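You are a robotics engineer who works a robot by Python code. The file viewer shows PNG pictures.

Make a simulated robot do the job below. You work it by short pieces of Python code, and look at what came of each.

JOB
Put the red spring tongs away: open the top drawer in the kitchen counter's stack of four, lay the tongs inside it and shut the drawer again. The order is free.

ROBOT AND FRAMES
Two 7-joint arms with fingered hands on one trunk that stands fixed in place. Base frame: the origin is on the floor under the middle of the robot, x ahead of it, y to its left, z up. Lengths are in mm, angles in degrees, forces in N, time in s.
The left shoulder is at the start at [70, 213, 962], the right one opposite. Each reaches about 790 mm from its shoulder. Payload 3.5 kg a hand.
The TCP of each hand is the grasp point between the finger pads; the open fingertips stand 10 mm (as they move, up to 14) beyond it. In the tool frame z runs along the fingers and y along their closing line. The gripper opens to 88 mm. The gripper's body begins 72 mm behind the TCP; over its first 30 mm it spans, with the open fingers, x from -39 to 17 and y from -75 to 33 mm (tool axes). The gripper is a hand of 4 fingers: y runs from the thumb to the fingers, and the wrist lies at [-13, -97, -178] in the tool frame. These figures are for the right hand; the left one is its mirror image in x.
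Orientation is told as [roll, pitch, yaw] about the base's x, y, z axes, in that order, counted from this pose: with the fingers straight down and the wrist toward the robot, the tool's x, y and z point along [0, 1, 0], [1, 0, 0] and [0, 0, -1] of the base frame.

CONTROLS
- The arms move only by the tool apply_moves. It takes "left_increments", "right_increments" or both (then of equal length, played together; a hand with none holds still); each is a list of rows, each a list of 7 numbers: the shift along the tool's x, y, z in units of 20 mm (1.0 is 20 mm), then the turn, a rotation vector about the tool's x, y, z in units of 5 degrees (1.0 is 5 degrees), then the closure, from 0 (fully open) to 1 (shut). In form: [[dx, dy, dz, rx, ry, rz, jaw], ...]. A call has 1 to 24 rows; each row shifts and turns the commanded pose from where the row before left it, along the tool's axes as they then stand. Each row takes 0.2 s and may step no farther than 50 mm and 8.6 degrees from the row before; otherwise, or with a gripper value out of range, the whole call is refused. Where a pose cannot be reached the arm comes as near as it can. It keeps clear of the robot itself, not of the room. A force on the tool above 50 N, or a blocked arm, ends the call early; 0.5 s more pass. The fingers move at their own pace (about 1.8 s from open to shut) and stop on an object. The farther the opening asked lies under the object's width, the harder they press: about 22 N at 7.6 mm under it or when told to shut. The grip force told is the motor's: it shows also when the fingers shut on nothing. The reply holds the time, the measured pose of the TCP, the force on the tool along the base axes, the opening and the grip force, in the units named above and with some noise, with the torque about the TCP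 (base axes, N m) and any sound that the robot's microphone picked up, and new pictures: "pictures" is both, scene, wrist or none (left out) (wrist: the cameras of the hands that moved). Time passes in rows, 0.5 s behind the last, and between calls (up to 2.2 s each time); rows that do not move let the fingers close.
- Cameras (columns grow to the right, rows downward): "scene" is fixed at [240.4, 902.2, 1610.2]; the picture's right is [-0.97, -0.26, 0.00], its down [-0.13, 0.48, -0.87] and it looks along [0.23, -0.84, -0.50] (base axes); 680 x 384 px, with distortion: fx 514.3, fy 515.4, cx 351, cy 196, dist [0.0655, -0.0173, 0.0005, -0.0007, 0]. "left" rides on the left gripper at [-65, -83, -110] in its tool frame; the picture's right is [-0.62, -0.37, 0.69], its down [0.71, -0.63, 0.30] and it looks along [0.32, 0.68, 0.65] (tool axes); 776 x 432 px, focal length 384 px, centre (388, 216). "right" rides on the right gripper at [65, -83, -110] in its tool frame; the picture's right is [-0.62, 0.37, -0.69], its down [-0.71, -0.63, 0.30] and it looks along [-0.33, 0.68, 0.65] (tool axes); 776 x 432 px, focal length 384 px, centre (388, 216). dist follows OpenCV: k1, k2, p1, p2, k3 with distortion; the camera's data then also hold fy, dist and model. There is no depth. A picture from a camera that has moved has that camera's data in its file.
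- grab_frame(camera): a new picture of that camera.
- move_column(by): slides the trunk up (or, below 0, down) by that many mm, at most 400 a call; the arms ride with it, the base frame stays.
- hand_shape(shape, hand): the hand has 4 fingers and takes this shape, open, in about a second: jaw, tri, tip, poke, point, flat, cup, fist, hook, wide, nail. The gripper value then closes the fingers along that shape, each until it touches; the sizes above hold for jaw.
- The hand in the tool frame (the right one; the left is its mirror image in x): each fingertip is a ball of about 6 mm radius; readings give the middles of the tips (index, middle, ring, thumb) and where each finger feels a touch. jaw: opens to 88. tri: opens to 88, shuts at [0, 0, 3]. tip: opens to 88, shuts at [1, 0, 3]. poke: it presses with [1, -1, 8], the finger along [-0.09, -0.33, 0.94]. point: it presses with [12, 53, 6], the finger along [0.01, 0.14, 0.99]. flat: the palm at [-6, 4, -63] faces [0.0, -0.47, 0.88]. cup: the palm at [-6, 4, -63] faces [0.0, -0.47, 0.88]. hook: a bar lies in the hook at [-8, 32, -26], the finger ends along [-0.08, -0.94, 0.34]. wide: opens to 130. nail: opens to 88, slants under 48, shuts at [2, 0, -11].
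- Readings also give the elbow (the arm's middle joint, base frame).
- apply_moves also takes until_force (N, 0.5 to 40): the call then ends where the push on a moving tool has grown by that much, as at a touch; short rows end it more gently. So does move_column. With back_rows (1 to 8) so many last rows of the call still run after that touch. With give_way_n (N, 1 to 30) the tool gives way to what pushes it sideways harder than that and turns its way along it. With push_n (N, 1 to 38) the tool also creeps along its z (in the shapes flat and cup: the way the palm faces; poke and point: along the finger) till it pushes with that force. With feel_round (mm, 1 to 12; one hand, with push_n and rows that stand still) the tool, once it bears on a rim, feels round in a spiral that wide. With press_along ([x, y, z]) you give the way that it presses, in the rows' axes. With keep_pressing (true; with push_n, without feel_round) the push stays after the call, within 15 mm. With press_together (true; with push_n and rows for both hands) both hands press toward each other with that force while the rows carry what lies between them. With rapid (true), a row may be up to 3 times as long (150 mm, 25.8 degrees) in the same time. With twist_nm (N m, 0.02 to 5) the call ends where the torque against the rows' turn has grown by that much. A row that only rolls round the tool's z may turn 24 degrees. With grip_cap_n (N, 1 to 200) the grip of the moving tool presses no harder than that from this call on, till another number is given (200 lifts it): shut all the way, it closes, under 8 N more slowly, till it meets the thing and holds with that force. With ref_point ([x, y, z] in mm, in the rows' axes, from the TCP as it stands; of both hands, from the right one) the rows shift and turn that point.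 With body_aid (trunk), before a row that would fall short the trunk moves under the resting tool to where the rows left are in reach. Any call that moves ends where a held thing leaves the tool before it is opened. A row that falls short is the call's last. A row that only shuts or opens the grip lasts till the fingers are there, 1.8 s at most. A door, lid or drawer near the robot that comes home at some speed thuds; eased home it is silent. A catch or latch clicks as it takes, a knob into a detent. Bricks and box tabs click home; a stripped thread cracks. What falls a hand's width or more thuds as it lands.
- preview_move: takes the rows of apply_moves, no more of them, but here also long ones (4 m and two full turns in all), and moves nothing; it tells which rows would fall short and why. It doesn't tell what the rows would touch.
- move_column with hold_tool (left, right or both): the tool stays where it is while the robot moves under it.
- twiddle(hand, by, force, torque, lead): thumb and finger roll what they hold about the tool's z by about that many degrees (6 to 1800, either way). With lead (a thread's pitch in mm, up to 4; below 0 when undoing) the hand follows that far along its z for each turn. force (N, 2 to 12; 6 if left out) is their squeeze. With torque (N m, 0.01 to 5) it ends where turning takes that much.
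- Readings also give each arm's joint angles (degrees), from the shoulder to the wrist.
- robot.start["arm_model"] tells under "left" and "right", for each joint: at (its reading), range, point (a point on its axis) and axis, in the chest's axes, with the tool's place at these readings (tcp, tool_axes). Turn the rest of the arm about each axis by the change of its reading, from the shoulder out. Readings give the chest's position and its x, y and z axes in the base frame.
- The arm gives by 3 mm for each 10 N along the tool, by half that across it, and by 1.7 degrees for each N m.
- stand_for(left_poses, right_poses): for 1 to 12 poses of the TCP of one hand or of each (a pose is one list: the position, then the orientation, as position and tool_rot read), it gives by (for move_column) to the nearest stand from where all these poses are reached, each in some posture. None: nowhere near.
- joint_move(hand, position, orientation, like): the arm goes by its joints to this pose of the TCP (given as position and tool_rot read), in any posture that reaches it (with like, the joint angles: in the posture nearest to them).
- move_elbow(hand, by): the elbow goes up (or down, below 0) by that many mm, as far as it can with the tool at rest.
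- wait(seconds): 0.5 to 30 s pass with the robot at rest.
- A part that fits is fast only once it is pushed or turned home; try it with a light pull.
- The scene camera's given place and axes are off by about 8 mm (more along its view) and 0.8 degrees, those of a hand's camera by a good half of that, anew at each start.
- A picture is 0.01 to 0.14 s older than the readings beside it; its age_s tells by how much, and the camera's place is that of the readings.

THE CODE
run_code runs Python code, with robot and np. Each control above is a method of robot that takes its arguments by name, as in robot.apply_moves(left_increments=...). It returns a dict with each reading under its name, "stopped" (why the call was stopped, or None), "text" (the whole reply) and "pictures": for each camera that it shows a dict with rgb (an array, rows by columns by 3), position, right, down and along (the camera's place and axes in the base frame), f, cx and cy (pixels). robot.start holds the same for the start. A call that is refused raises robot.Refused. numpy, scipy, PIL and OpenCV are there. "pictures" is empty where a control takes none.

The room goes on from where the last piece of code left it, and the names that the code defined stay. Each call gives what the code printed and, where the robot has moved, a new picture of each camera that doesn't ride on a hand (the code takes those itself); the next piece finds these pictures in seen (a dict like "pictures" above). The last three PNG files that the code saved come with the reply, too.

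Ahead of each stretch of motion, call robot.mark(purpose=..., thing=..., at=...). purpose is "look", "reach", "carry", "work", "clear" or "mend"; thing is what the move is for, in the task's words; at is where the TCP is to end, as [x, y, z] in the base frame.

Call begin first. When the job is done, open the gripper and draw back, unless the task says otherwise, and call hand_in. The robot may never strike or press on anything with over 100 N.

Request:
begin()

```text
The code runs in /workdir/runs/start0.
time_s: 0.0
left_position: [533.2, 175.8, 1137.6]
left_tool_rot: [0.0, 0.1, 0.0]
left_ft_force: [0.1, 0.3, 0.1]
left_torque: [-0.03, 0.0, 0.03]
left_width: 87.6
left_grasp_force: 0.1
left_shape: jaw
left_fingertips: [[-5.0, 48.5, 2.1], [9.1, 50.0, 3.0], [23.4, 50.0, -0.8], [0.3, -50.9, 0.8]]
left_joint angles: [169.0, 2.4, 14.3, 70.9, 24.8, -59.8, -13.9]
left_elbow: [154.9, 218.3, 1244.2]
right_position: [498.9, -182.6, 1205.9]
right_tool_rot: [-0.1, 0.0, 0.0]
right_ft_force: [0.8, 0.2, 0.5]
right_torque: [-0.02, -0.03, -0.01]
right_width: 87.6
right_grasp_force: 0.1
right_shape: jaw
right_fingertips: [[5.2, 48.7, 1.7], [-9.7, 49.8, 3.6], [-22.9, 50.2, -0.3], [0.2, -49.4, 1.9]]
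right_joint angles: [167.7, -0.9, 15.9, 52.2, 47.6, -74.4, -35.3]
right_elbow: [161.2, -201.5, 1245.2]
trunk travel left (down, up): [-525.0, 315.0]
chest position: [2.3, 1.2, 961.7]
chest axes: [[1.0, 0.0, -0.0025], [0.0, 1.0, -0.0001], [0.0025, 0.0001, 1.0]]
at 0 s; pictures: scene
```

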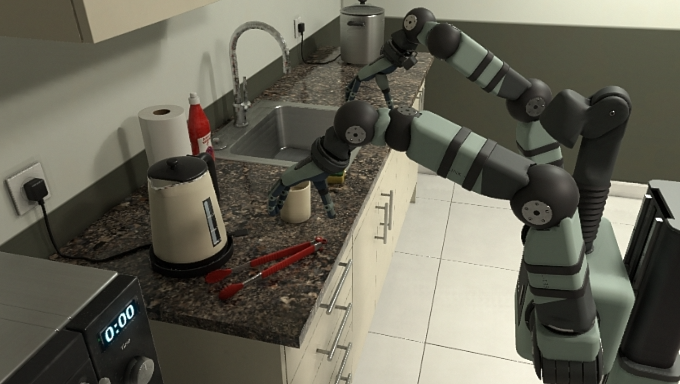

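```python
from PIL import Image
import json
print(robot.start.keys())
for k,v in robot.start.items():
    if k not in('pictures',): print(k, v)
P={}
for c in ['scene','left','right']:
    r=robot.grab_frame(camera=c)
    p=r['pictures'][c]
    P[c]=p
    print(c,{k:v for k,v in p.items() if k!='rgb'})
    im=Image.fromarray(p['rgb'])
    im=im.resize((im.width*2,im.height*2),Image.LANCZOS)
    im.save(f'{c}0.png')
```

```text
dict_keys(['stopped', 'text', 'time_s', 'left_position', 'left_tool_rot', 'left_ft_force', 'left_torque', 'left_width', 'left_grasp_force', 'left_shape', 'left_fingertips', 'left_joint angles', 'left_elbow', 'right_position', 'right_tool_rot', 'right_ft_force', 'right_torque', 'right_width', 'right_grasp_force', 'right_shape', 'right_fingertips', 'right_joint angles', 'right_elbow', 'trunk travel left (down, up)', 'chest position', 'chest axes', 'pictures', 'arm_model'])
stopped None
text time_s: 0.0
left_position: [533.2, 175.8, 1137.6]
left_tool_rot: [0.0, 0.1, 0.0]
left_ft_force: [0.1, 0.3, 0.1]
left_torque: [-0.03, 0.0, 0.03]
left_width: 87.6
left_grasp_force: 0.1
left_shape: jaw
left_fingertips: [[-5.0, 48.5, 2.1], [9.1, 50.0, 3.0], [23.4, 50.0, -0.8], [0.3, -50.9, 0.8]]
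left_joint angles: [169.0, 2.4, 14.3, 70.9, 24.8, -59.8, -13.9]
left_elbow: [154.9, 218.3, 1244.2]
right_position: [498.9, -182.6, 1205.9]
right_tool_rot: [-0.1, 0.0, 0.0]
right_ft_force: [0.8, 0.2, 0.5]
right_torque: [-0.02, -0.03, -0.01]
right_width: 87.6
right_grasp_force: 0.1
right_shape: jaw
right_fingertips: [[5.2, 48.7, 1.7], [-9.7, 49.8, 3.6], [-22.9, 50.2, -0.3], [0.2, -49.4, 1.9]]
right_joint angles: [167.7, -0.9, 15.9, 52.2, 47.6, -74.4, -35.3]
right_elbow: [161.2, -201.5, 1245.2]
trunk travel left (down, up): [-525.0, 315.0]
chest position: [2.3, 1.2, 961.7]
chest axes: [[1.0, 0.0, -0.0025], [0.0, 1.0, -0.0001], [0.0025, 0.0001, 1.0]]
time_s 0.0
left_position [533.2, 175.8, 1137.6]
left_tool_rot [0.0, 0.1, 0.0]
left_ft_force [0.1, 0.3, 0.1]
left_torque [-0.03, 0.0, 0.03]
left_width 87.6
left_grasp_force 0.1
left_shape jaw
left_fingertips [[-5.0, 48.5, 2.1], [9.1, 50.0, 3.0], [23.4, 50.0, -0.8], [0.3, -50.9, 0.8]]
left_joint angles [169.0, 2.4, 14.3, 70.9, 24.8, -59.8, -13.9]
left_elbow [154.9, 218.3, 1244.2]
right_position [498.9, -182.6, 1205.9]
right_tool_rot [-0.1, 0.0, 0.0]
right_ft_force [0.8, 0.2, 0.5]
right_torque [-0.02, -0.03, -0.01]
right_width 87.6
right_grasp_force 0.1
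right_shape jaw
right_fingertips [[5.2, 48.7, 1.7], [-9.7, 49.8, 3.6], [-22.9, 50.2, -0.3], [0.2, -49.4, 1.9]]
right_joint angles [167.7, -0.9, 15.9, 52.2, 47.6, -74.4, -35.3]
right_elbow [161.2, -201.5, 1245.2]
trunk travel left (down, up) [-525.0, 315.0]
chest position [2.3, 1.2, 961.7]
chest axes [[1.0, 0.0, -0.0025], [0.0, 1.0, -0.0001], [0.0025, 0.0001, 1.0]]
arm_model {'left': {'at': [169.0, 2.43, 14.27, 70.89, 24.8, -59.81, -13.89], 'range': [[-66.0, 170.0], [-23.0, 147.0], [-147.0, 147.0], [2.0, 144.0], [-84.0, 84.0], [-115.0, 115.0], [-172.0, 172.0]], 'point': [[67.6, 145.3, 0.3], [67.6, 212.8, 0.3], [84.2, 216.6, 87.2], [150.7, 218.2, 284.9], [360.2, 173.2, 348.5], [430.5, 188.2, 356.2], [463.8, 188.2, 312.4]], 'axis': [[0.0, -1.0, -0.0001], [-0.9821, 0.0, 0.1883], [-0.1882, -0.0424, -0.9812], [0.2344, 0.9683, -0.0867], [-0.1344, 0.1206, 0.9836], [0.1911, -0.9708, 0.1452], [-0.605, -0.0001, 0.7962]], 'slides': [False, False, False, False, False, False, False], 'tcp': [528.1, 175.6, 178.8], 'tool_axes': [[0.0, 1.0, 0.0001], [1.0, 0.0, 0.004], [0.004, 0.0001, -1.0]]}, 'right': {'at': [167.69, -0.95, 15.89, 52.19, 47.58, -74.4, -35.33], 'range': [[-66.0, 170.0], [-23.0, 147.0], [-147.0, 147.0], [2.0, 144.0], [-84.0, 84.0], [-115.0, 115.0], [-172.0, 172.0]], 'point': [[67.6, -145.5, 0.3], [67.6, -212.9, 0.3], [86.2, -211.5, 86.8], [156.9, -200.2, 282.7], [338.2, -154.5, 405.3], [395.1, -194.8, 424.3], [428.5, -194.8, 380.5]], 'axis': [[0.0, -1.0, -0.0001], [0.9775, 0.0, -0.2108], [0.2108, 0.0165, 0.9774], [-0.271, 0.9617, 0.0422], [0.4093, 0.1548, -0.8992], [-0.4603, -0.8158, -0.35], [0.6061, -0.0008, -0.7954]], 'slides': [False, False, False, False, False, False, False], 'tcp': [493.0, -182.3, 246.9], 'tool_axes': [[0.0005, 1.0, -0.0006], [1.0, -0.0005, 0.0054], [0.0054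, -0.0006, -1.0]]}}
scene {'position': array([ 240.4,  902.2, 1610.2]), 'right': array([-0.9651, -0.2617,  0.    ]), 'down': array([-0.1308,  0.4826, -0.866 ]), 'along': array([ 0.2266, -0.8359, -0.5   ]), 'f': 514.3, 'cx': 351.0, 'cy': 196.0, 'fy': 515.4, 'dist': array([ 0.0655, -0.0173,  0.0005, -0.0007,  0.    ]), 'model': 'radial', 'age_s': 0.05}
left {'position': array([ 452. ,  111.9, 1246.6]), 'right': array([-0.3682, -0.6208, -0.6921]), 'down': array([-0.6311,  0.7135, -0.3043]), 'along': array([ 0.6827,  0.3247, -0.6546]), 'f': 384.0, 'cx': 388.0, 'cy': 216.0, 'age_s': 0.05}
right {'position': array([ 416.3, -115.7, 1315.8]), 'right': array([ 0.3687, -0.6193,  0.6932]), 'down': array([-0.6294, -0.7151, -0.3042]), 'along': array([ 0.6841, -0.3241, -0.6534]), 'f': 384.0, 'cx': 388.0, 'cy': 216.0, 'age_s': 0.055}
at 0 s; pictures: scene0.png, left0.png, right0.png
```

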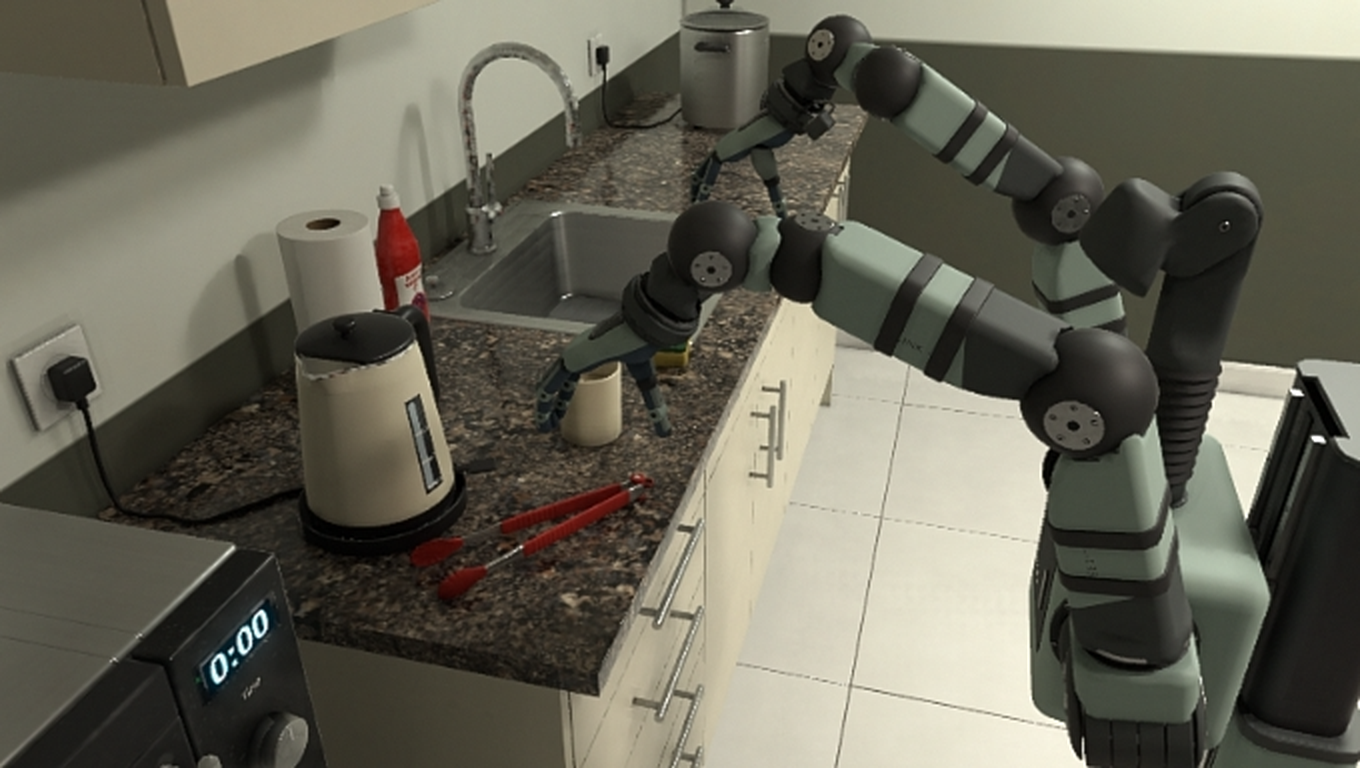

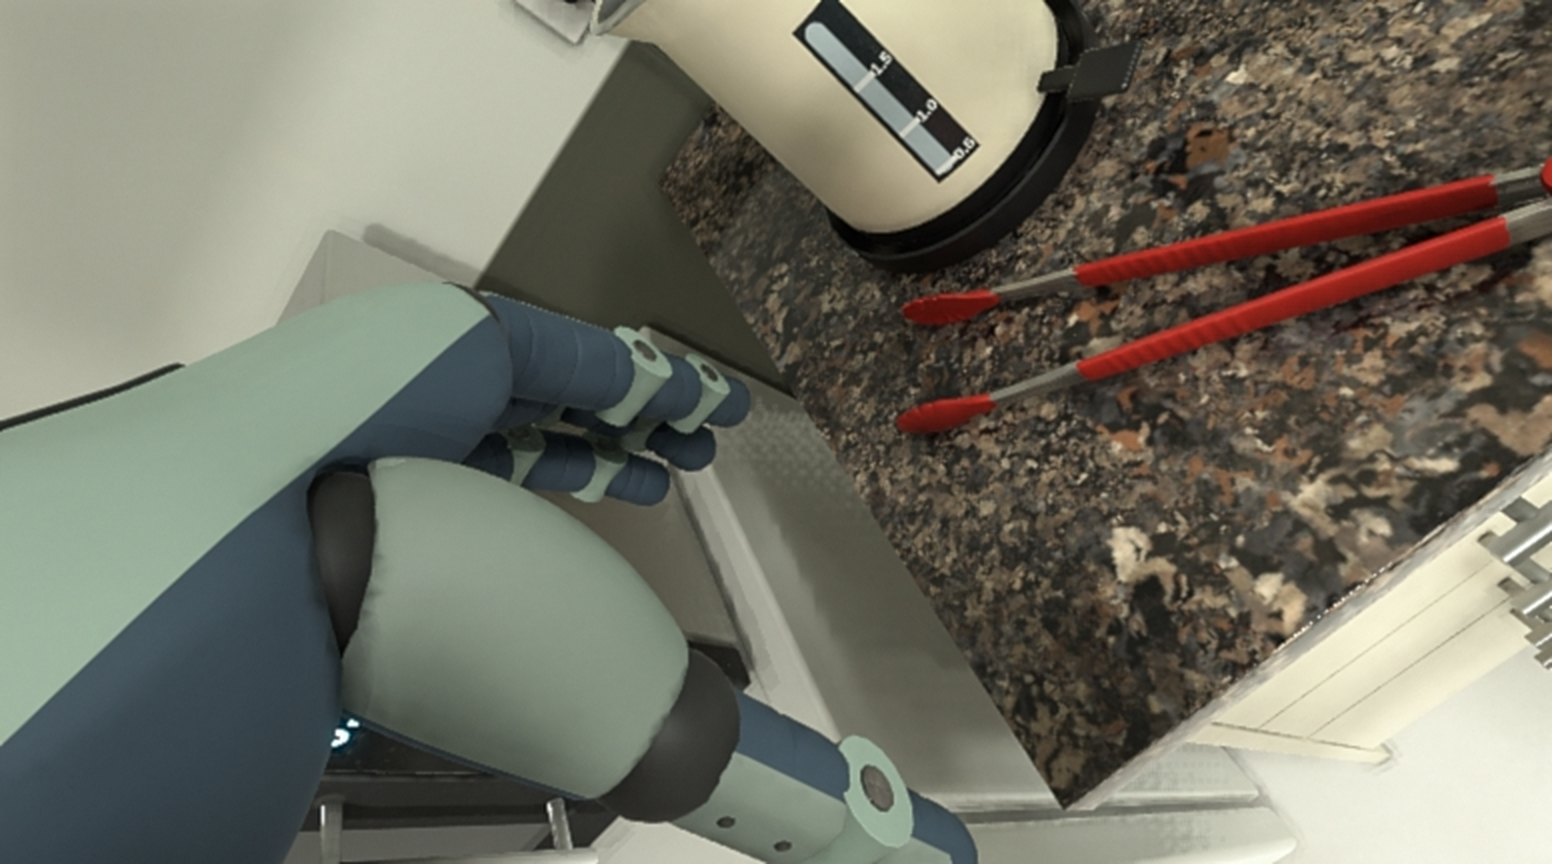

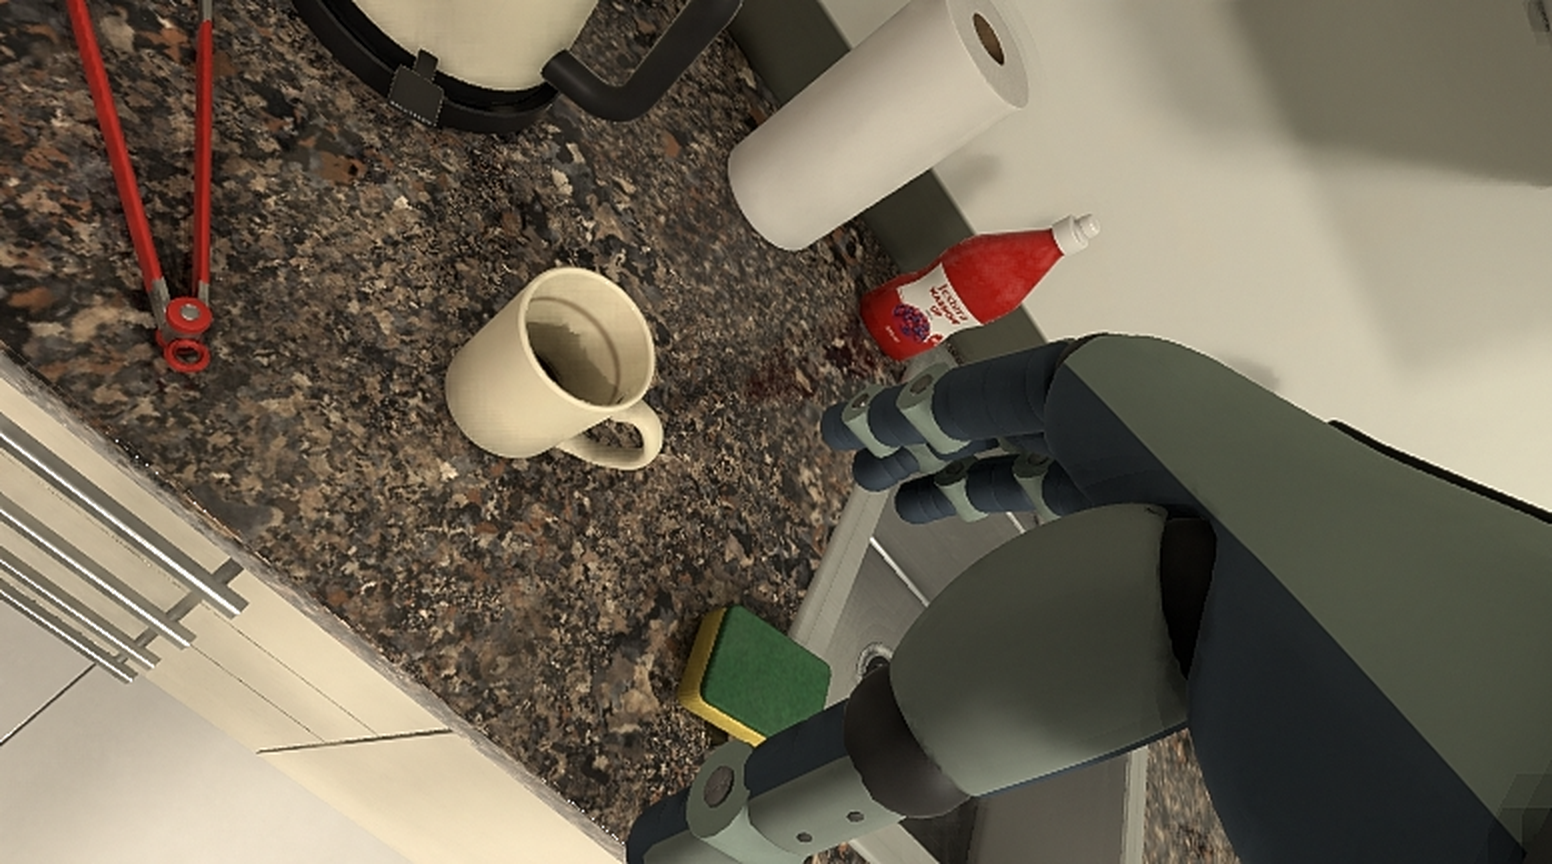

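```python
import cv2
from PIL import ImageDraw
from scipy.spatial.transform import Rotation as Rot
def ray(p,u,v):
    if 'dist' in p and p.get('dist') is not None:
        K=np.array([[p['f'],0,p['cx']],[0,p.get('fy',p['f']),p['cy']],[0,0,1.]])
        x,y=cv2.undistortPoints(np.array([[[u,v]]],float),K,np.array(p['dist'],float))[0,0]
    else:
        x,y=(u-p['cx'])/p['f'],(v-p['cy'])/p['f']
    d=x*np.array(p['right'])+y*np.array(p['down'])+np.array(p['along'])
    return np.array(p['position'],float),d/np.linalg.norm(d)
def proj(p,X):
    d=np.array(X,float)-p['position']
    x,y,z=d@p['right'],d@p['down'],d@p['along']
    x/=z;y/=z
    if 'dist' in p and p.get('dist') is not None:
        k1,k2,p1,p2,k3=p['dist'];r2=x*x+y*y;k=1+k1*r2+k2*r2*r2+k3*r2**3
        x,y=x*k+2*p1*x*y+p2*(r2+2*x*x),y*k+p1*(r2+2*y*y)+2*p2*x*y
    return np.array([p['cx']+p['f']*x,p['cy']+p.get('fy',p['f'])*y])
def tri(*obs):
    A=np.zeros((3,3));b=np.zeros(3);rs=[]
    for p,u,v in obs:
        o,d=ray(p,u,v);M=np.eye(3)-np.outer(d,d);A+=M;b+=M@o;rs.append((o,M))
    X=np.linalg.solve(A,b)
    return X.round(1),[round(float(np.linalg.norm(M@(X-o))),1) for o,M in rs]
def onplane(p,u,v,ax,val):
    o,d=ray(p,u,v);return (o+d*(val-o[ax])/d[ax]).round(1)
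def crop(p,box,name,s=6,step=10,pts=None):
    x0,y0,x1,y1=box
    im=Image.fromarray(p['rgb']).crop(box).resize(((x1-x0)*s,(y1-y0)*s),Image.BICUBIC)
    d=ImageDraw.Draw(im)
    for x in range((x0//step+1)*step,x1,step):
        X=(x-x0+.5)*s; d.line([X,0,X,8],fill=(255,255,0)); 
        if x%(2*step)==0:d.text((X-8,10),str(x),fill=(255,255,0))
    for y in range((y0//step+1)*step,y1,step):
        Y=(y-y0+.5)*s; d.line([0,Y,8,Y],fill=(255,255,0)); 
        if y%(2*step)==0:d.text((10,Y-5),str(y),fill=(255,255,0))
    if pts is not None:
        for X in pts:
            u,v=proj(p,X);U=(u-x0+.5)*s;V=(v-y0+.5)*s
            d.ellipse([U-3,V-3,U+3,V+3],outline=(0,255,255))
    im.save(name)
crop(P['scene'],(190,210,400,384),'a.png',s=6)
crop(P['right'],(0,110,240,400),'b.png',s=4)
crop(P['left'],(430,50,776,420),'c.png',s=3)
```

```text
at 0 s; pictures: a.png, b.png, c.png
```

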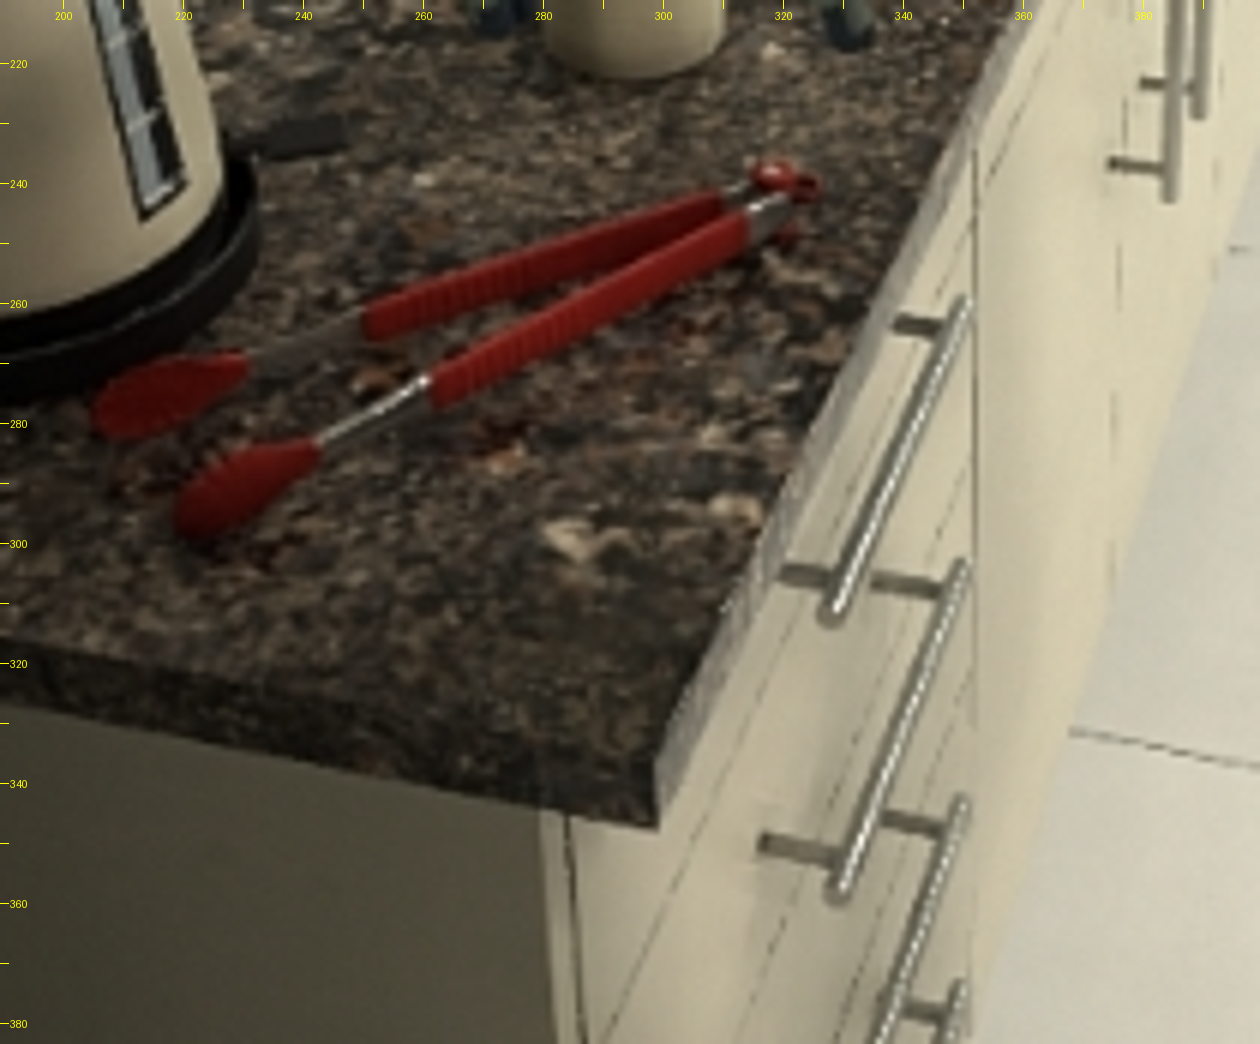

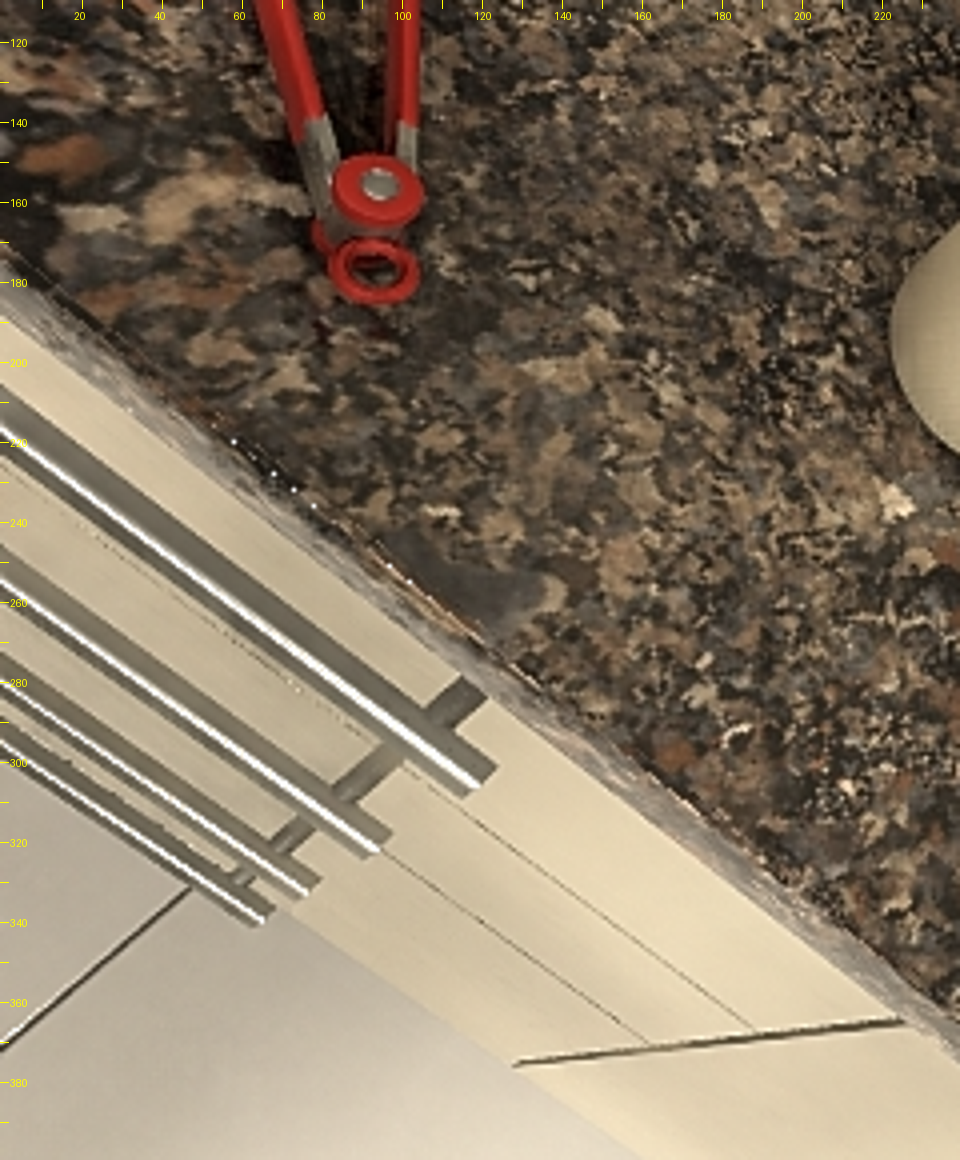

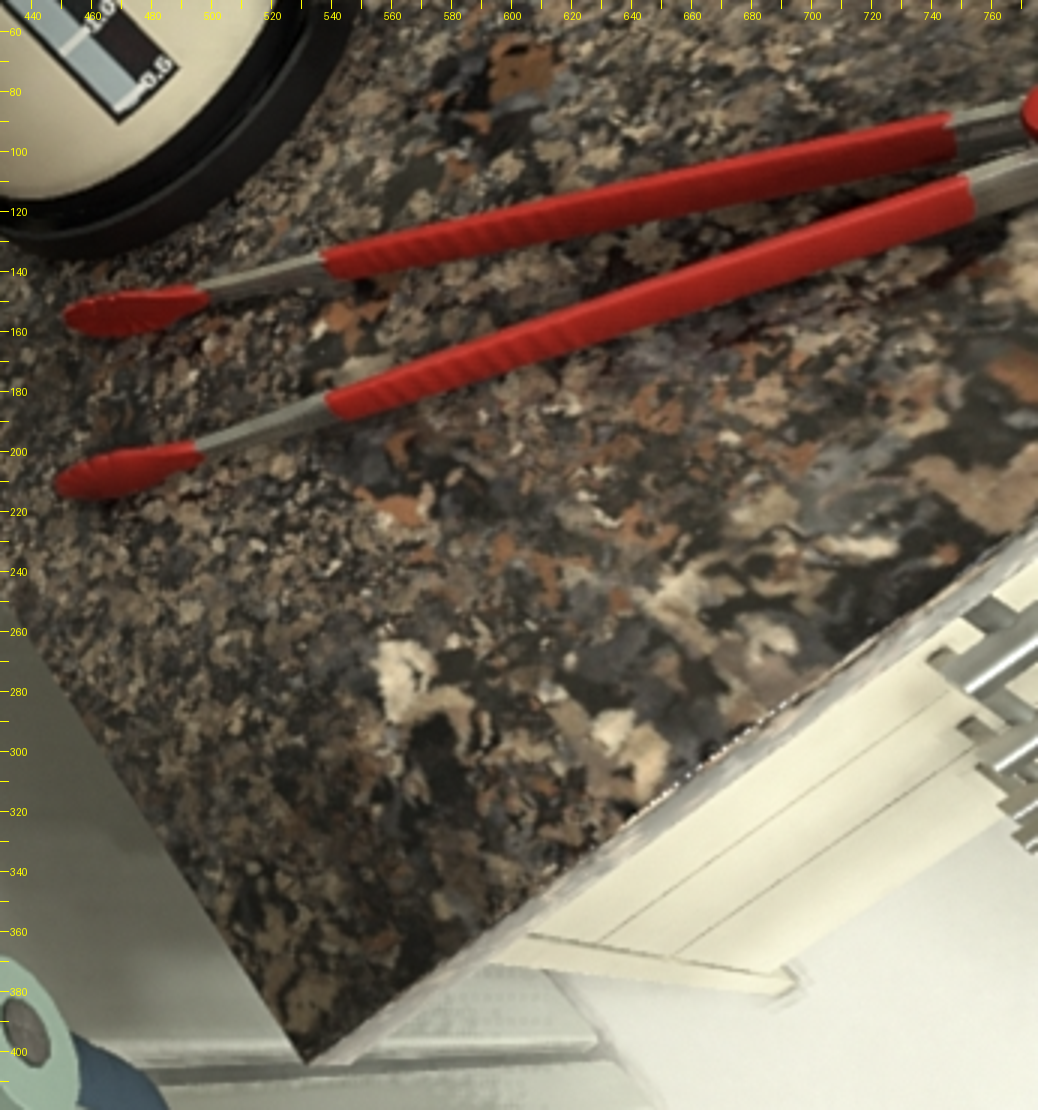

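```python
S,L,R=P['scene'],P['left'],P['right']
print('corner top',tri((S,298.5,336.5),(L,531,403)))
print('white blob',tri((S,284,299),(L,563,275)))
print('orange blob',tri((L,604,72),(R,170,84)))
print('kettle sw',tri((S,240,232),(L,552,35),(R,208,47)))
print('pivot',tri((S,318,238),(R,94,155.5)))
print('ring',tri((S,323,240),(R,93,177)))
print('near grip end hinge',tri((S,314,244.5),(L,752,109),(R,78,139.5)))
print('far grip end hinge',tri((S,309.5,241.5),(L,746,88),(R,101,141)))
print('near grip end tip',tri((S,261,273),(L,538,182)))
print('far grip end tip',tri((S,250,262),(L,537,134),(R,103.5,10)))
print('near tip',tri((S,218.5,295),(L,447,210)))
print('far tip',tri((S,204.5,278),(L,450,155)))
print('near head base',tri((S,242.5,285),(L,496,200)))
print('far head base',tri((S,230.5,270),(L,499,148)))
print('handle1 right end',tri((S,350,260),(R,119.5,304.5)))
print('handle2 right end',tri((S,350,304),(R,94,321)))
print('handle3 right end',tri((S,350,343.5),(R,76.5,331.5)))
print('handle1 left end',tri((S,327.7,312),(L,748,275)))
print('handle1 right post base',tri((S,338.5,263),(R,117.5,281)))
print('handle1 left post base',tri((S,319.5,305),(L,754,253)))
```

```text
corner top (array([522.8, 251.9, 906.9]), [5.4, 5.4])
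white blob (array([586.5, 162. , 906.7]), [4.8, 4.8])
orange blob (array([717.2,   3.7, 902.9]), [1.5, 1.5])
kettle sw (array([755.8,   8.1, 944.4]), [8.3, 3.2, 5.4])
pivot (array([578. , -27.9, 932.4]), [6.8, 6.8])
ring (array([569.2, -39.5, 919.9]), [5.9, 5.9])
near grip end hinge (array([582.7,  -8.9, 926.6]), [8.0, 2.1, 5.9])
far grip end hinge (array([596.6, -19. , 926. ]), [7.6, 2.3, 5.4])
near grip end tip (array([654.9, 118.9, 928.4]), [6.5, 6.5])
far grip end tip (array([699.1,  85.2, 926.1]), [10.0, 4.0, 6.4])
near tip (array([709.2, 203. , 928.8]), [7.8, 7.8])
far tip (array([762.2, 161.4, 928.5]), [7.4, 7.4])
near head base (array([678.5, 158.4, 922.9]), [6.3, 6.3])
far head base (array([723.4, 120. , 923. ]), [5.1, 5.1])
handle1 right end (array([ 531.6, -140.3,  794.6]), [5.9, 5.9])
handle2 right end (array([ 531.9, -140.4,  644.2]), [6.0, 6.0])
handle3 right end (array([ 532.4, -139.5,  496.4]), [6.6, 6.6])
handle1 left end (array([527.8,  61.8, 795.2]), [4.6, 4.6])
handle1 right post base (array([ 553. , -119.8,  794.5]), [2.1, 2.1])
handle1 left post base (array([545.3,  45.9, 796.5]), [2.5, 2.5])
at 0 s; pictures: none, as the robot has not moved
```

```python
R0=np.array([[0,1,0],[1,0,0],[0,0,-1.]]).T
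def Rtool(rpy): return Rot.from_euler('xyz',rpy,degrees=True).as_matrix()@R0
def rpy_of(Rm): return Rot.from_matrix(Rm@R0.T).as_euler('xyz',degrees=True)
st=robot.start
def tips(r,h):
    Rm=Rtool(r[h+'_tool_rot']);return np.array(r[h+'_position'])+np.array(r[h+'_fingertips'])@Rm.T
tl,tr=tips(st,'left'),tips(st,'right')
print(tl,tr)
crop(S,(250,60,420,230),'a.png',s=7,pts=list(tl)+list(tr))
crop(L,(260,140,520,432),'b.png',s=4,pts=list(tl))
crop(R,(270,140,530,432),'c.png',s=4,pts=list(tr))
for p,t in((S,tl),(S,tr),(L,tl),(R,tr)): print([proj(p,x).round(1).tolist() for x in t])
```

```text
[[ 581.69626094  170.8        1135.41535477]
 [ 583.19468786  184.9        1134.51273815]
 [ 583.20132011  199.2        1138.31273236]
 [ 482.29868126  176.1        1136.88883843]] [[ 547.6        -177.40297498 1204.19092688]
 [ 548.7        -192.30626841 1202.31693517]
 [ 549.1        -205.49944152 1206.23996756]
 [ 449.5        -182.40331643 1203.99965383]]
[[274.2, 203.6], [270.4, 207.8], [267.0, 210.1], [326.1, 212.0]]
[[344.9, 103.9], [346.2, 102.5], [347.5, 98.9], [387.5, 107.2]]
[[372.3, 203.2], [355.0, 223.0], [331.9, 241.3], [472.4, 419.5]]
[[407.4, 206.4], [423.6, 228.1], [445.4, 244.0], [309.7, 414.9]]
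at 0 s; pictures: a.png, b.png, c.png
```

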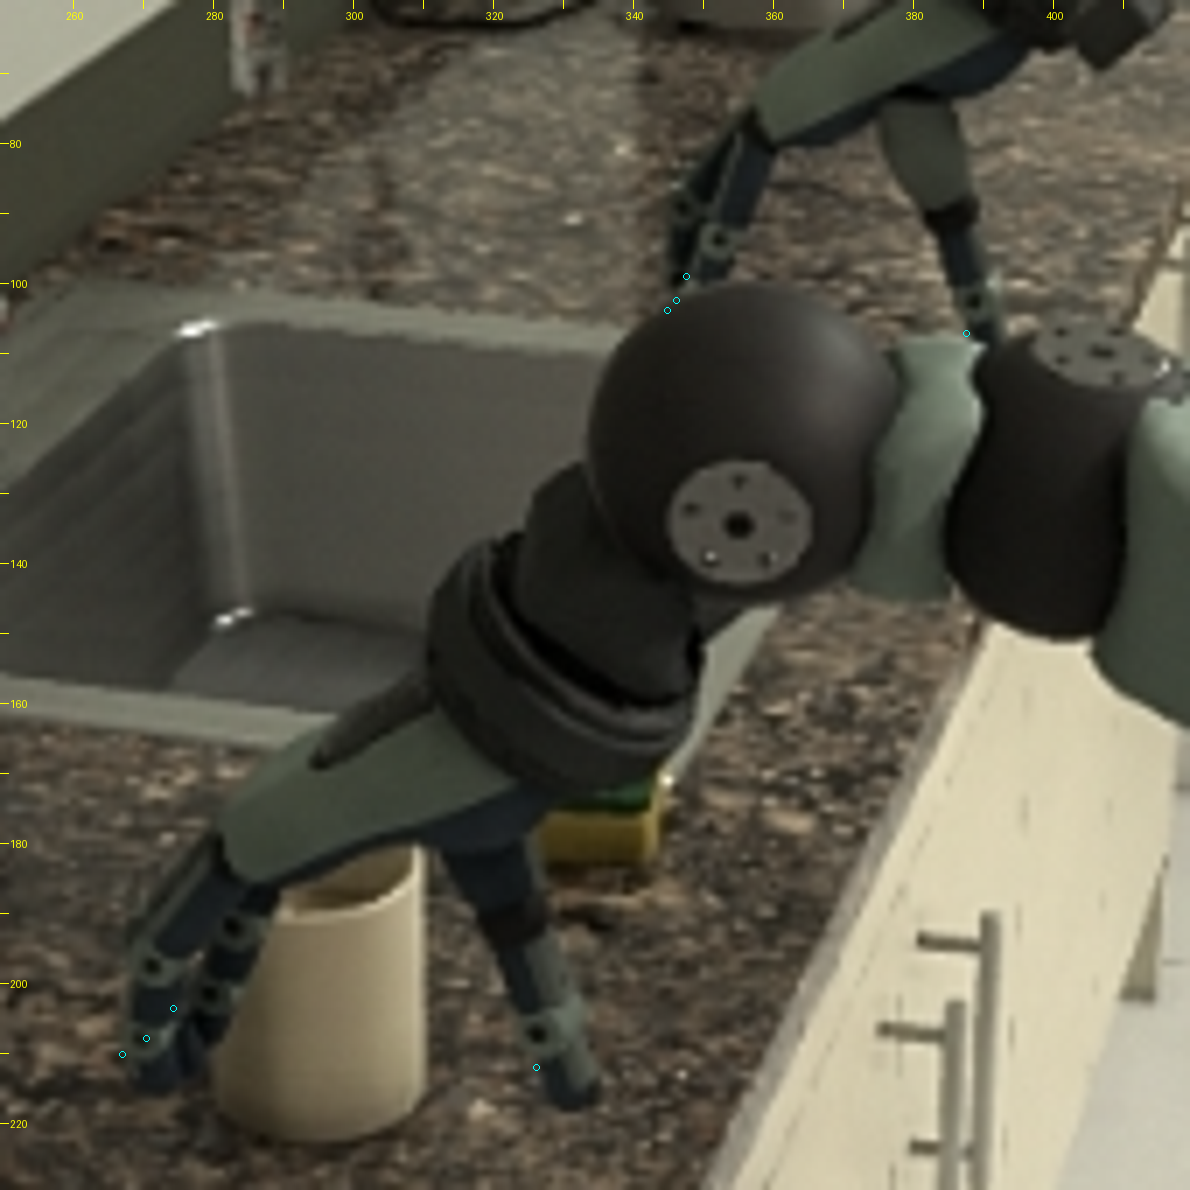

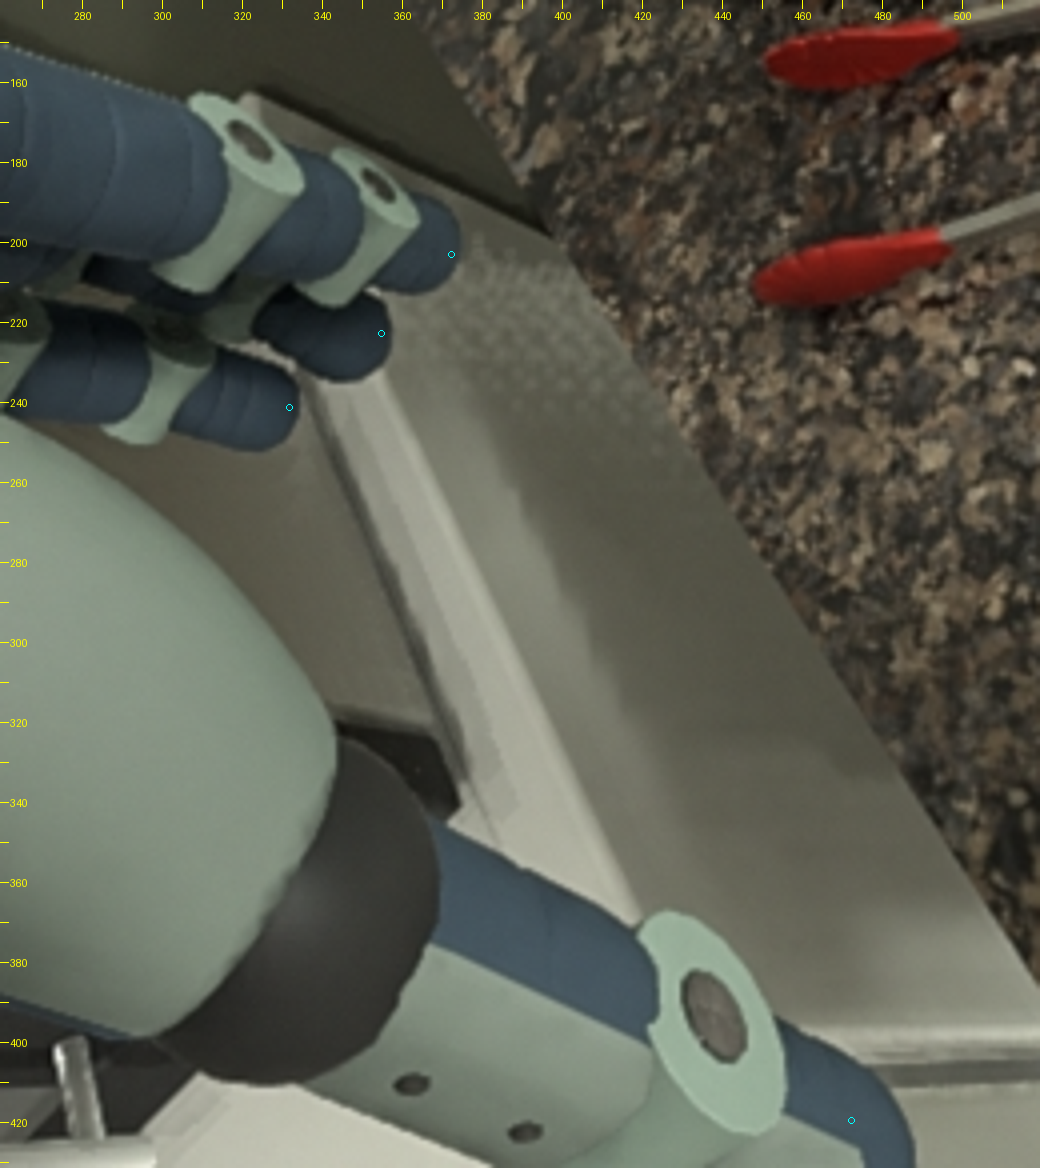

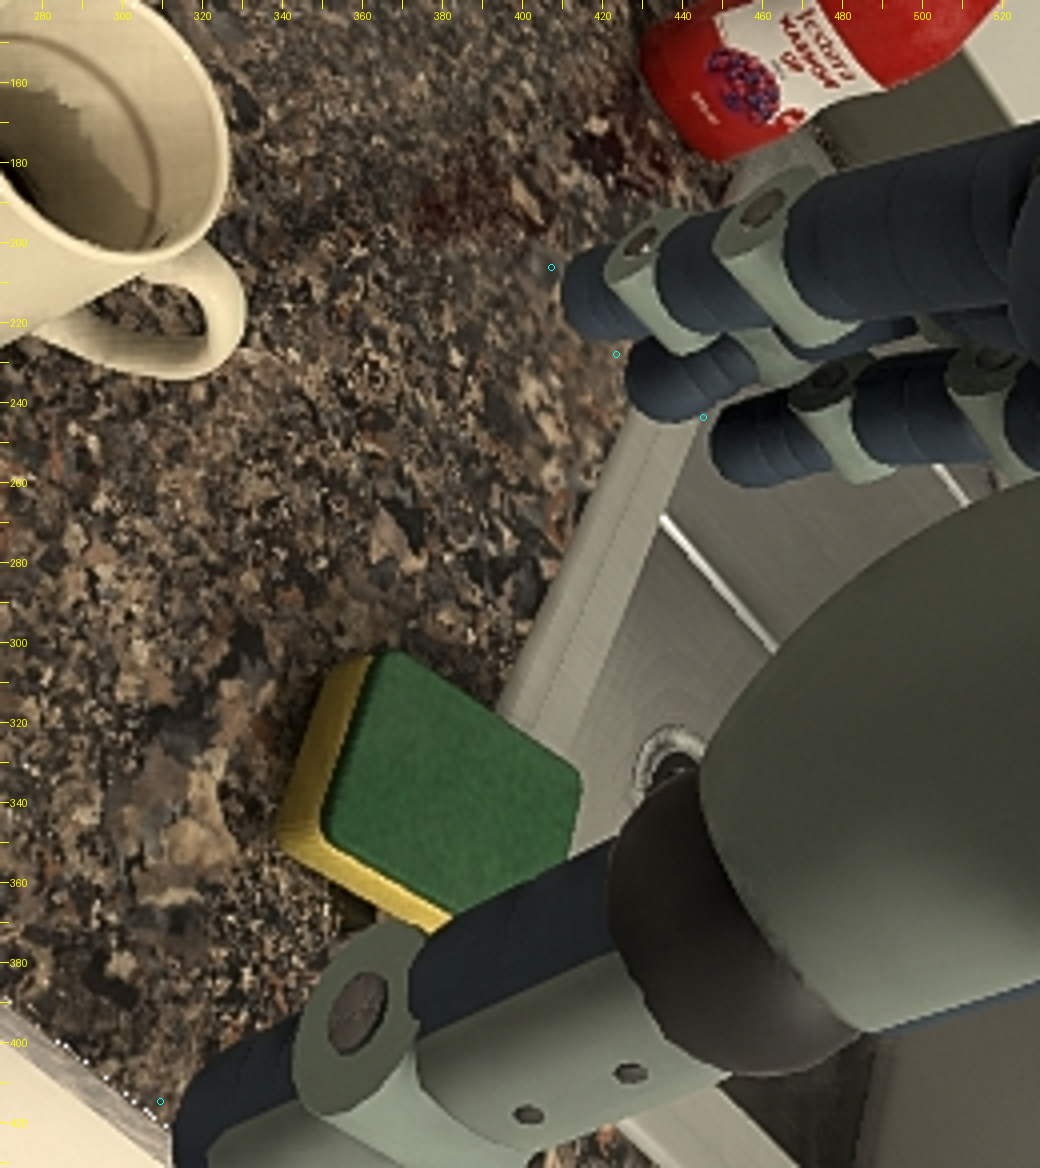

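```python
def projv(p,X):
    d=np.array(X,float)-p['position']
    x,y,z=d@p['right'],d@p['down'],d@p['along']
    x=x/z;y=y/z
    if p.get('dist') is not None:
        k1,k2,p1,p2,k3=p['dist'];r2=x*x+y*y;k=1+k1*r2+k2*r2*r2+k3*r2**3
        x,y=x*k+2*p1*x*y+p2*(r2+2*x*x),y*k+p1*(r2+2*y*y)+2*p2*x*y
    return np.stack([p['cx']+p['f']*x,p['cy']+p.get('fy',p['f'])*y],-1)
def rect(p,z,xr=(450,950),yr=(-350,300),s=1.0):
    xs=np.arange(xr[1],xr[0],-1/s);ys=np.arange(yr[1],yr[0],-1/s)
    Y,X=np.meshgrid(ys,xs)
    uv=projv(p,np.stack([X,Y,np.full_like(X,z)],-1)).astype(np.float32)
    return cv2.remap(p['rgb'],uv[...,0],uv[...,1],cv2.INTER_CUBIC),xs,ys
ims=[rect(p,905)[0] for p in (S,L,R)]
_,xs,ys=rect(S,905)
Image.fromarray(np.vstack([np.hstack(ims[:2]),np.hstack([ims[2],ims[2]*0])])).save('a.png')
G=[cv2.GaussianBlur(cv2.cvtColor(i,cv2.COLOR_RGB2GRAY).astype(np.float32),(0,0),1.5) for i in ims]
M=[]
for (a,b) in((0,1),(0,2),(1,2)):
  for i in range(50,430,30):
    for j in range(50,600,30):
        h=20;w=22
        t=G[a][i-h:i+h,j-h:j+h];sr=G[b][i-h-w:i+h+w,j-h-w:j+h+w]
        if t.min()<1 or sr.min()<1 or t.std()<6: continue
        c=cv2.matchTemplate(sr,t,cv2.TM_CCOEFF_NORMED)
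        k=np.unravel_index(c.argmax(),c.shape)
        if c.max()>0.75 and 0<k[0]<2*w and 0<k[1]<2*w:
            di=k[0]-w+.5*(c[k[0]-1,k[1]]-c[k[0]+1,k[1]])/(c[k[0]-1,k[1]]-2*c[k]+c[k[0]+1,k[1]])
            dj=k[1]-w+.5*(c[k[0],k[1]-1]-c[k[0],k[1]+1])/(c[k[0],k[1]-1]-2*c[k]+c[k[0],k[1]+1])
            M.append((a,b,xs[i],ys[j],-di,-dj,c.max()))
for m in M: print(np.round(m,2).tolist())
```

```text
[0.0, 1.0, 870.0, 190.0, 21.12, -0.22, 0.78]
[0.0, 1.0, 870.0, 160.0, -14.18, 5.37, 0.83]
[0.0, 1.0, 840.0, 220.0, 20.13, 1.63, 0.9]
[0.0, 1.0, 840.0, 190.0, 19.78, -0.01, 0.94]
[0.0, 1.0, 840.0, 160.0, -21.13, -4.64, 0.83]
[0.0, 1.0, 810.0, 220.0, 18.99, 1.42, 0.95]
[0.0, 1.0, 810.0, 190.0, 19.09, 0.26, 0.91]
[0.0, 1.0, 810.0, 160.0, 18.41, -0.32, 0.96]
[0.0, 1.0, 780.0, 220.0, 17.96, 1.54, 0.96]
[0.0, 1.0, 780.0, 190.0, 18.01, 0.78, 0.92]
[0.0, 1.0, 780.0, 130.0, 16.7, 0.05, 0.86]
[0.0, 1.0, 750.0, 220.0, 17.03, 1.91, 0.96]
[0.0, 1.0, 750.0, 190.0, 17.02, 1.14, 0.84]
[0.0, 1.0, 750.0, 100.0, 16.72, -2.98, 0.87]
[0.0, 1.0, 750.0, 70.0, 16.78, -3.88, 0.96]
[0.0, 1.0, 750.0, 40.0, 17.02, -4.53, 0.93]
[0.0, 1.0, 750.0, 10.0, 15.93, -5.71, 0.91]
[0.0, 1.0, 720.0, 220.0, 16.16, 2.02, 0.84]
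[0.0, 1.0, 720.0, 160.0, 16.44, -0.54, 0.82]
[0.0, 1.0, 720.0, 40.0, 15.11, -4.48, 0.86]
[0.0, 1.0, 720.0, 10.0, 15.24, -6.19, 0.94]
[0.0, 1.0, 720.0, -20.0, 15.14, -7.14, 0.96]
[0.0, 1.0, 690.0, 220.0, 15.31, 1.73, 0.89]
[0.0, 1.0, 690.0, 190.0, 14.28, 1.36, 0.84]
[0.0, 1.0, 690.0, 10.0, 14.47, -5.68, 0.94]
[0.0, 1.0, 690.0, -20.0, 14.09, -7.15, 0.92]
[0.0, 1.0, 660.0, 220.0, 14.1, 1.69, 0.93]
[0.0, 1.0, 660.0, 190.0, 14.17, 0.97, 0.94]
[0.0, 1.0, 660.0, -20.0, 13.15, -6.91, 0.92]
[0.0, 1.0, 630.0, 220.0, 13.38, 2.12, 0.95]
[0.0, 1.0, 630.0, 190.0, 13.13, 1.26, 0.97]
[0.0, 1.0, 630.0, 160.0, 13.21, 0.0, 0.91]
[0.0, 1.0, 630.0, 130.0, 12.57, -0.91, 0.97]
[0.0, 1.0, 630.0, 100.0, 11.54, -1.3, 0.83]
[0.0, 1.0, 630.0, 40.0, -15.86, -21.05, 0.77]
[0.0, 1.0, 630.0, 10.0, 1.03, 5.99, 0.84]
[0.0, 1.0, 600.0, 220.0, 12.25, 2.51, 0.91]
[0.0, 1.0, 600.0, 190.0, 12.14, 1.35, 0.92]
[0.0, 1.0, 600.0, 160.0, 11.81, 0.38, 0.98]
[0.0, 1.0, 600.0, 130.0, 12.11, -0.8, 0.97]
[0.0, 1.0, 600.0, 100.0, 11.76, -1.72, 0.93]
[0.0, 1.0, 600.0, 70.0, 11.22, -2.62, 0.89]
[0.0, 1.0, 570.0, 190.0, 11.3, 1.37, 0.95]
[0.0, 1.0, 570.0, 160.0, 11.39, 0.43, 0.98]
[0.0, 1.0, 570.0, 130.0, 10.44, -0.7, 0.92]
[0.0, 1.0, 570.0, 100.0, 10.25, -1.96, 0.97]
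[0.0, 1.0, 540.0, 190.0, 10.1, 1.57, 0.93]
[0.0, 1.0, 540.0, 160.0, 9.98, 0.52, 0.94]
[0.0, 1.0, 540.0, 130.0, 9.52, -0.41, 0.98]
[0.0, 2.0, 900.0, -230.0, 19.01, -12.63, 0.85]
[0.0, 2.0, 900.0, -260.0, 18.38, -13.72, 0.81]
[0.0, 2.0, 900.0, -290.0, 18.21, -14.41, 0.92]
[0.0, 2.0, 870.0, -170.0, 18.45, -10.76, 0.86]
[0.0, 2.0, 870.0, -200.0, 18.91, -12.11, 0.86]
[0.0, 2.0, 870.0, -230.0, 18.74, -12.93, 0.84]
[0.0, 2.0, 870.0, -260.0, 17.4, -12.23, 0.81]
[0.0, 2.0, 870.0, -290.0, 17.17, -13.45, 0.8]
[0.0, 2.0, 840.0, -110.0, 19.47, -10.66, 0.76]
[0.0, 2.0, 840.0, -140.0, 18.47, -10.5, 0.89]
[0.0, 2.0, 840.0, -170.0, 18.09, -10.38, 0.87]
[0.0, 2.0, 840.0, -200.0, 17.23, -11.2, 0.76]
[0.0, 2.0, 840.0, -230.0, 18.01, -12.53, 0.78]
[0.0, 2.0, 840.0, -290.0, 17.38, -13.7, 0.87]
[0.0, 2.0, 810.0, -80.0, 18.52, -8.95, 0.95]
[0.0, 2.0, 810.0, -230.0, 17.33, -10.89, 0.84]
[0.0, 2.0, 810.0, -290.0, 17.02, -14.4, 0.78]
[0.0, 2.0, 780.0, -80.0, 18.03, -8.98, 0.94]
[0.0, 2.0, 750.0, 40.0, 19.0, -5.98, 0.91]
[0.0, 2.0, 750.0, 10.0, 17.42, -7.15, 0.81]
[0.0, 2.0, 750.0, -20.0, 18.09, -7.98, 0.87]
[0.0, 2.0, 750.0, -80.0, 16.88, -8.03, 0.84]
[0.0, 2.0, 720.0, 40.0, 17.77, -6.44, 0.91]
[0.0, 2.0, 720.0, 10.0, 17.81, -7.6, 0.85]
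[0.0, 2.0, 720.0, -20.0, 17.4, -7.68, 0.95]
[0.0, 2.0, 720.0, -50.0, 17.23, -8.18, 0.9]
[0.0, 2.0, 720.0, -80.0, 16.8, -8.41, 0.82]
[0.0, 2.0, 720.0, -140.0, 1.43, -12.01, 0.77]
[0.0, 2.0, 720.0, -170.0, -0.04, 7.23, 0.9]
[0.0, 2.0, 690.0, 10.0, 17.2, -6.99, 0.89]
[0.0, 2.0, 690.0, -20.0, 16.97, -7.28, 0.88]
[0.0, 2.0, 690.0, -50.0, 16.65, -7.81, 0.9]
[0.0, 2.0, 690.0, -80.0, 16.57, -8.48, 0.9]
[0.0, 2.0, 660.0, -20.0, 16.57, -7.3, 0.9]
[0.0, 2.0, 660.0, -50.0, 16.34, -7.83, 0.9]
[0.0, 2.0, 660.0, -80.0, 16.25, -8.51, 0.93]
[0.0, 2.0, 630.0, -20.0, 16.08, -7.91, 0.8]
[0.0, 2.0, 630.0, -50.0, 16.28, -7.86, 0.92]
[0.0, 2.0, 630.0, -80.0, 15.81, -8.46, 0.9]
[0.0, 2.0, 630.0, -140.0, 15.01, -6.6, 0.89]
[0.0, 2.0, 630.0, -170.0, 15.71, 4.8, 0.85]
[0.0, 2.0, 600.0, -110.0, 14.88, -8.48, 0.92]
[0.0, 2.0, 600.0, -140.0, 14.77, -9.18, 0.93]
[0.0, 2.0, 600.0, -290.0, 13.34, -12.06, 0.93]
[0.0, 2.0, 570.0, -110.0, 14.44, -8.63, 0.88]
[0.0, 2.0, 570.0, -140.0, 14.44, -8.94, 0.75]
[0.0, 2.0, 570.0, -200.0, 13.41, -9.74, 0.77]
[0.0, 2.0, 570.0, -230.0, 13.33, -9.93, 0.92]
[0.0, 2.0, 570.0, -260.0, 12.93, -11.35, 0.85]
[0.0, 2.0, 570.0, -290.0, 13.04, -11.75, 0.84]
[0.0, 2.0, 540.0, -80.0, 13.79, -7.91, 0.88]
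[0.0, 2.0, 540.0, -110.0, 13.66, -8.4, 0.9]
[0.0, 2.0, 540.0, -140.0, 13.18, -9.03, 0.8]
[0.0, 2.0, 540.0, -170.0, 12.83, -9.8, 0.87]
[0.0, 2.0, 540.0, -200.0, 12.87, -9.49, 0.88]
[0.0, 2.0, 540.0, -230.0, 12.26, -9.85, 0.89]
[0.0, 2.0, 540.0, -260.0, 11.59, -11.17, 0.87]
[1.0, 2.0, 810.0, -20.0, 1.21, -0.75, 0.77]
[1.0, 2.0, 780.0, 40.0, -0.93, 13.69, 0.9]
[1.0, 2.0, 780.0, 10.0, 14.4, -20.4, 0.78]
[1.0, 2.0, 780.0, -20.0, 1.5, -0.36, 0.88]
[1.0, 2.0, 750.0, 40.0, 2.23, -1.96, 0.93]
[1.0, 2.0, 750.0, 10.0, 2.18, -1.27, 0.86]
[1.0, 2.0, 750.0, -20.0, 2.03, -0.69, 0.96]
[1.0, 2.0, 720.0, 40.0, 2.68, -1.89, 0.81]
[1.0, 2.0, 720.0, 10.0, 2.69, -1.22, 0.85]
[1.0, 2.0, 720.0, -20.0, 2.49, -0.69, 0.97]
[1.0, 2.0, 690.0, 40.0, 3.02, -1.57, 0.83]
[1.0, 2.0, 690.0, 10.0, 3.12, -1.17, 0.97]
[1.0, 2.0, 690.0, -20.0, 3.1, -0.51, 0.96]
[1.0, 2.0, 690.0, -50.0, 3.07, 0.03, 0.99]
[1.0, 2.0, 660.0, 10.0, 4.01, -1.42, 0.85]
[1.0, 2.0, 660.0, -20.0, 3.74, -0.64, 0.96]
[1.0, 2.0, 660.0, -50.0, 3.62, -0.03, 0.98]
at 0 s; pictures: a.png
```

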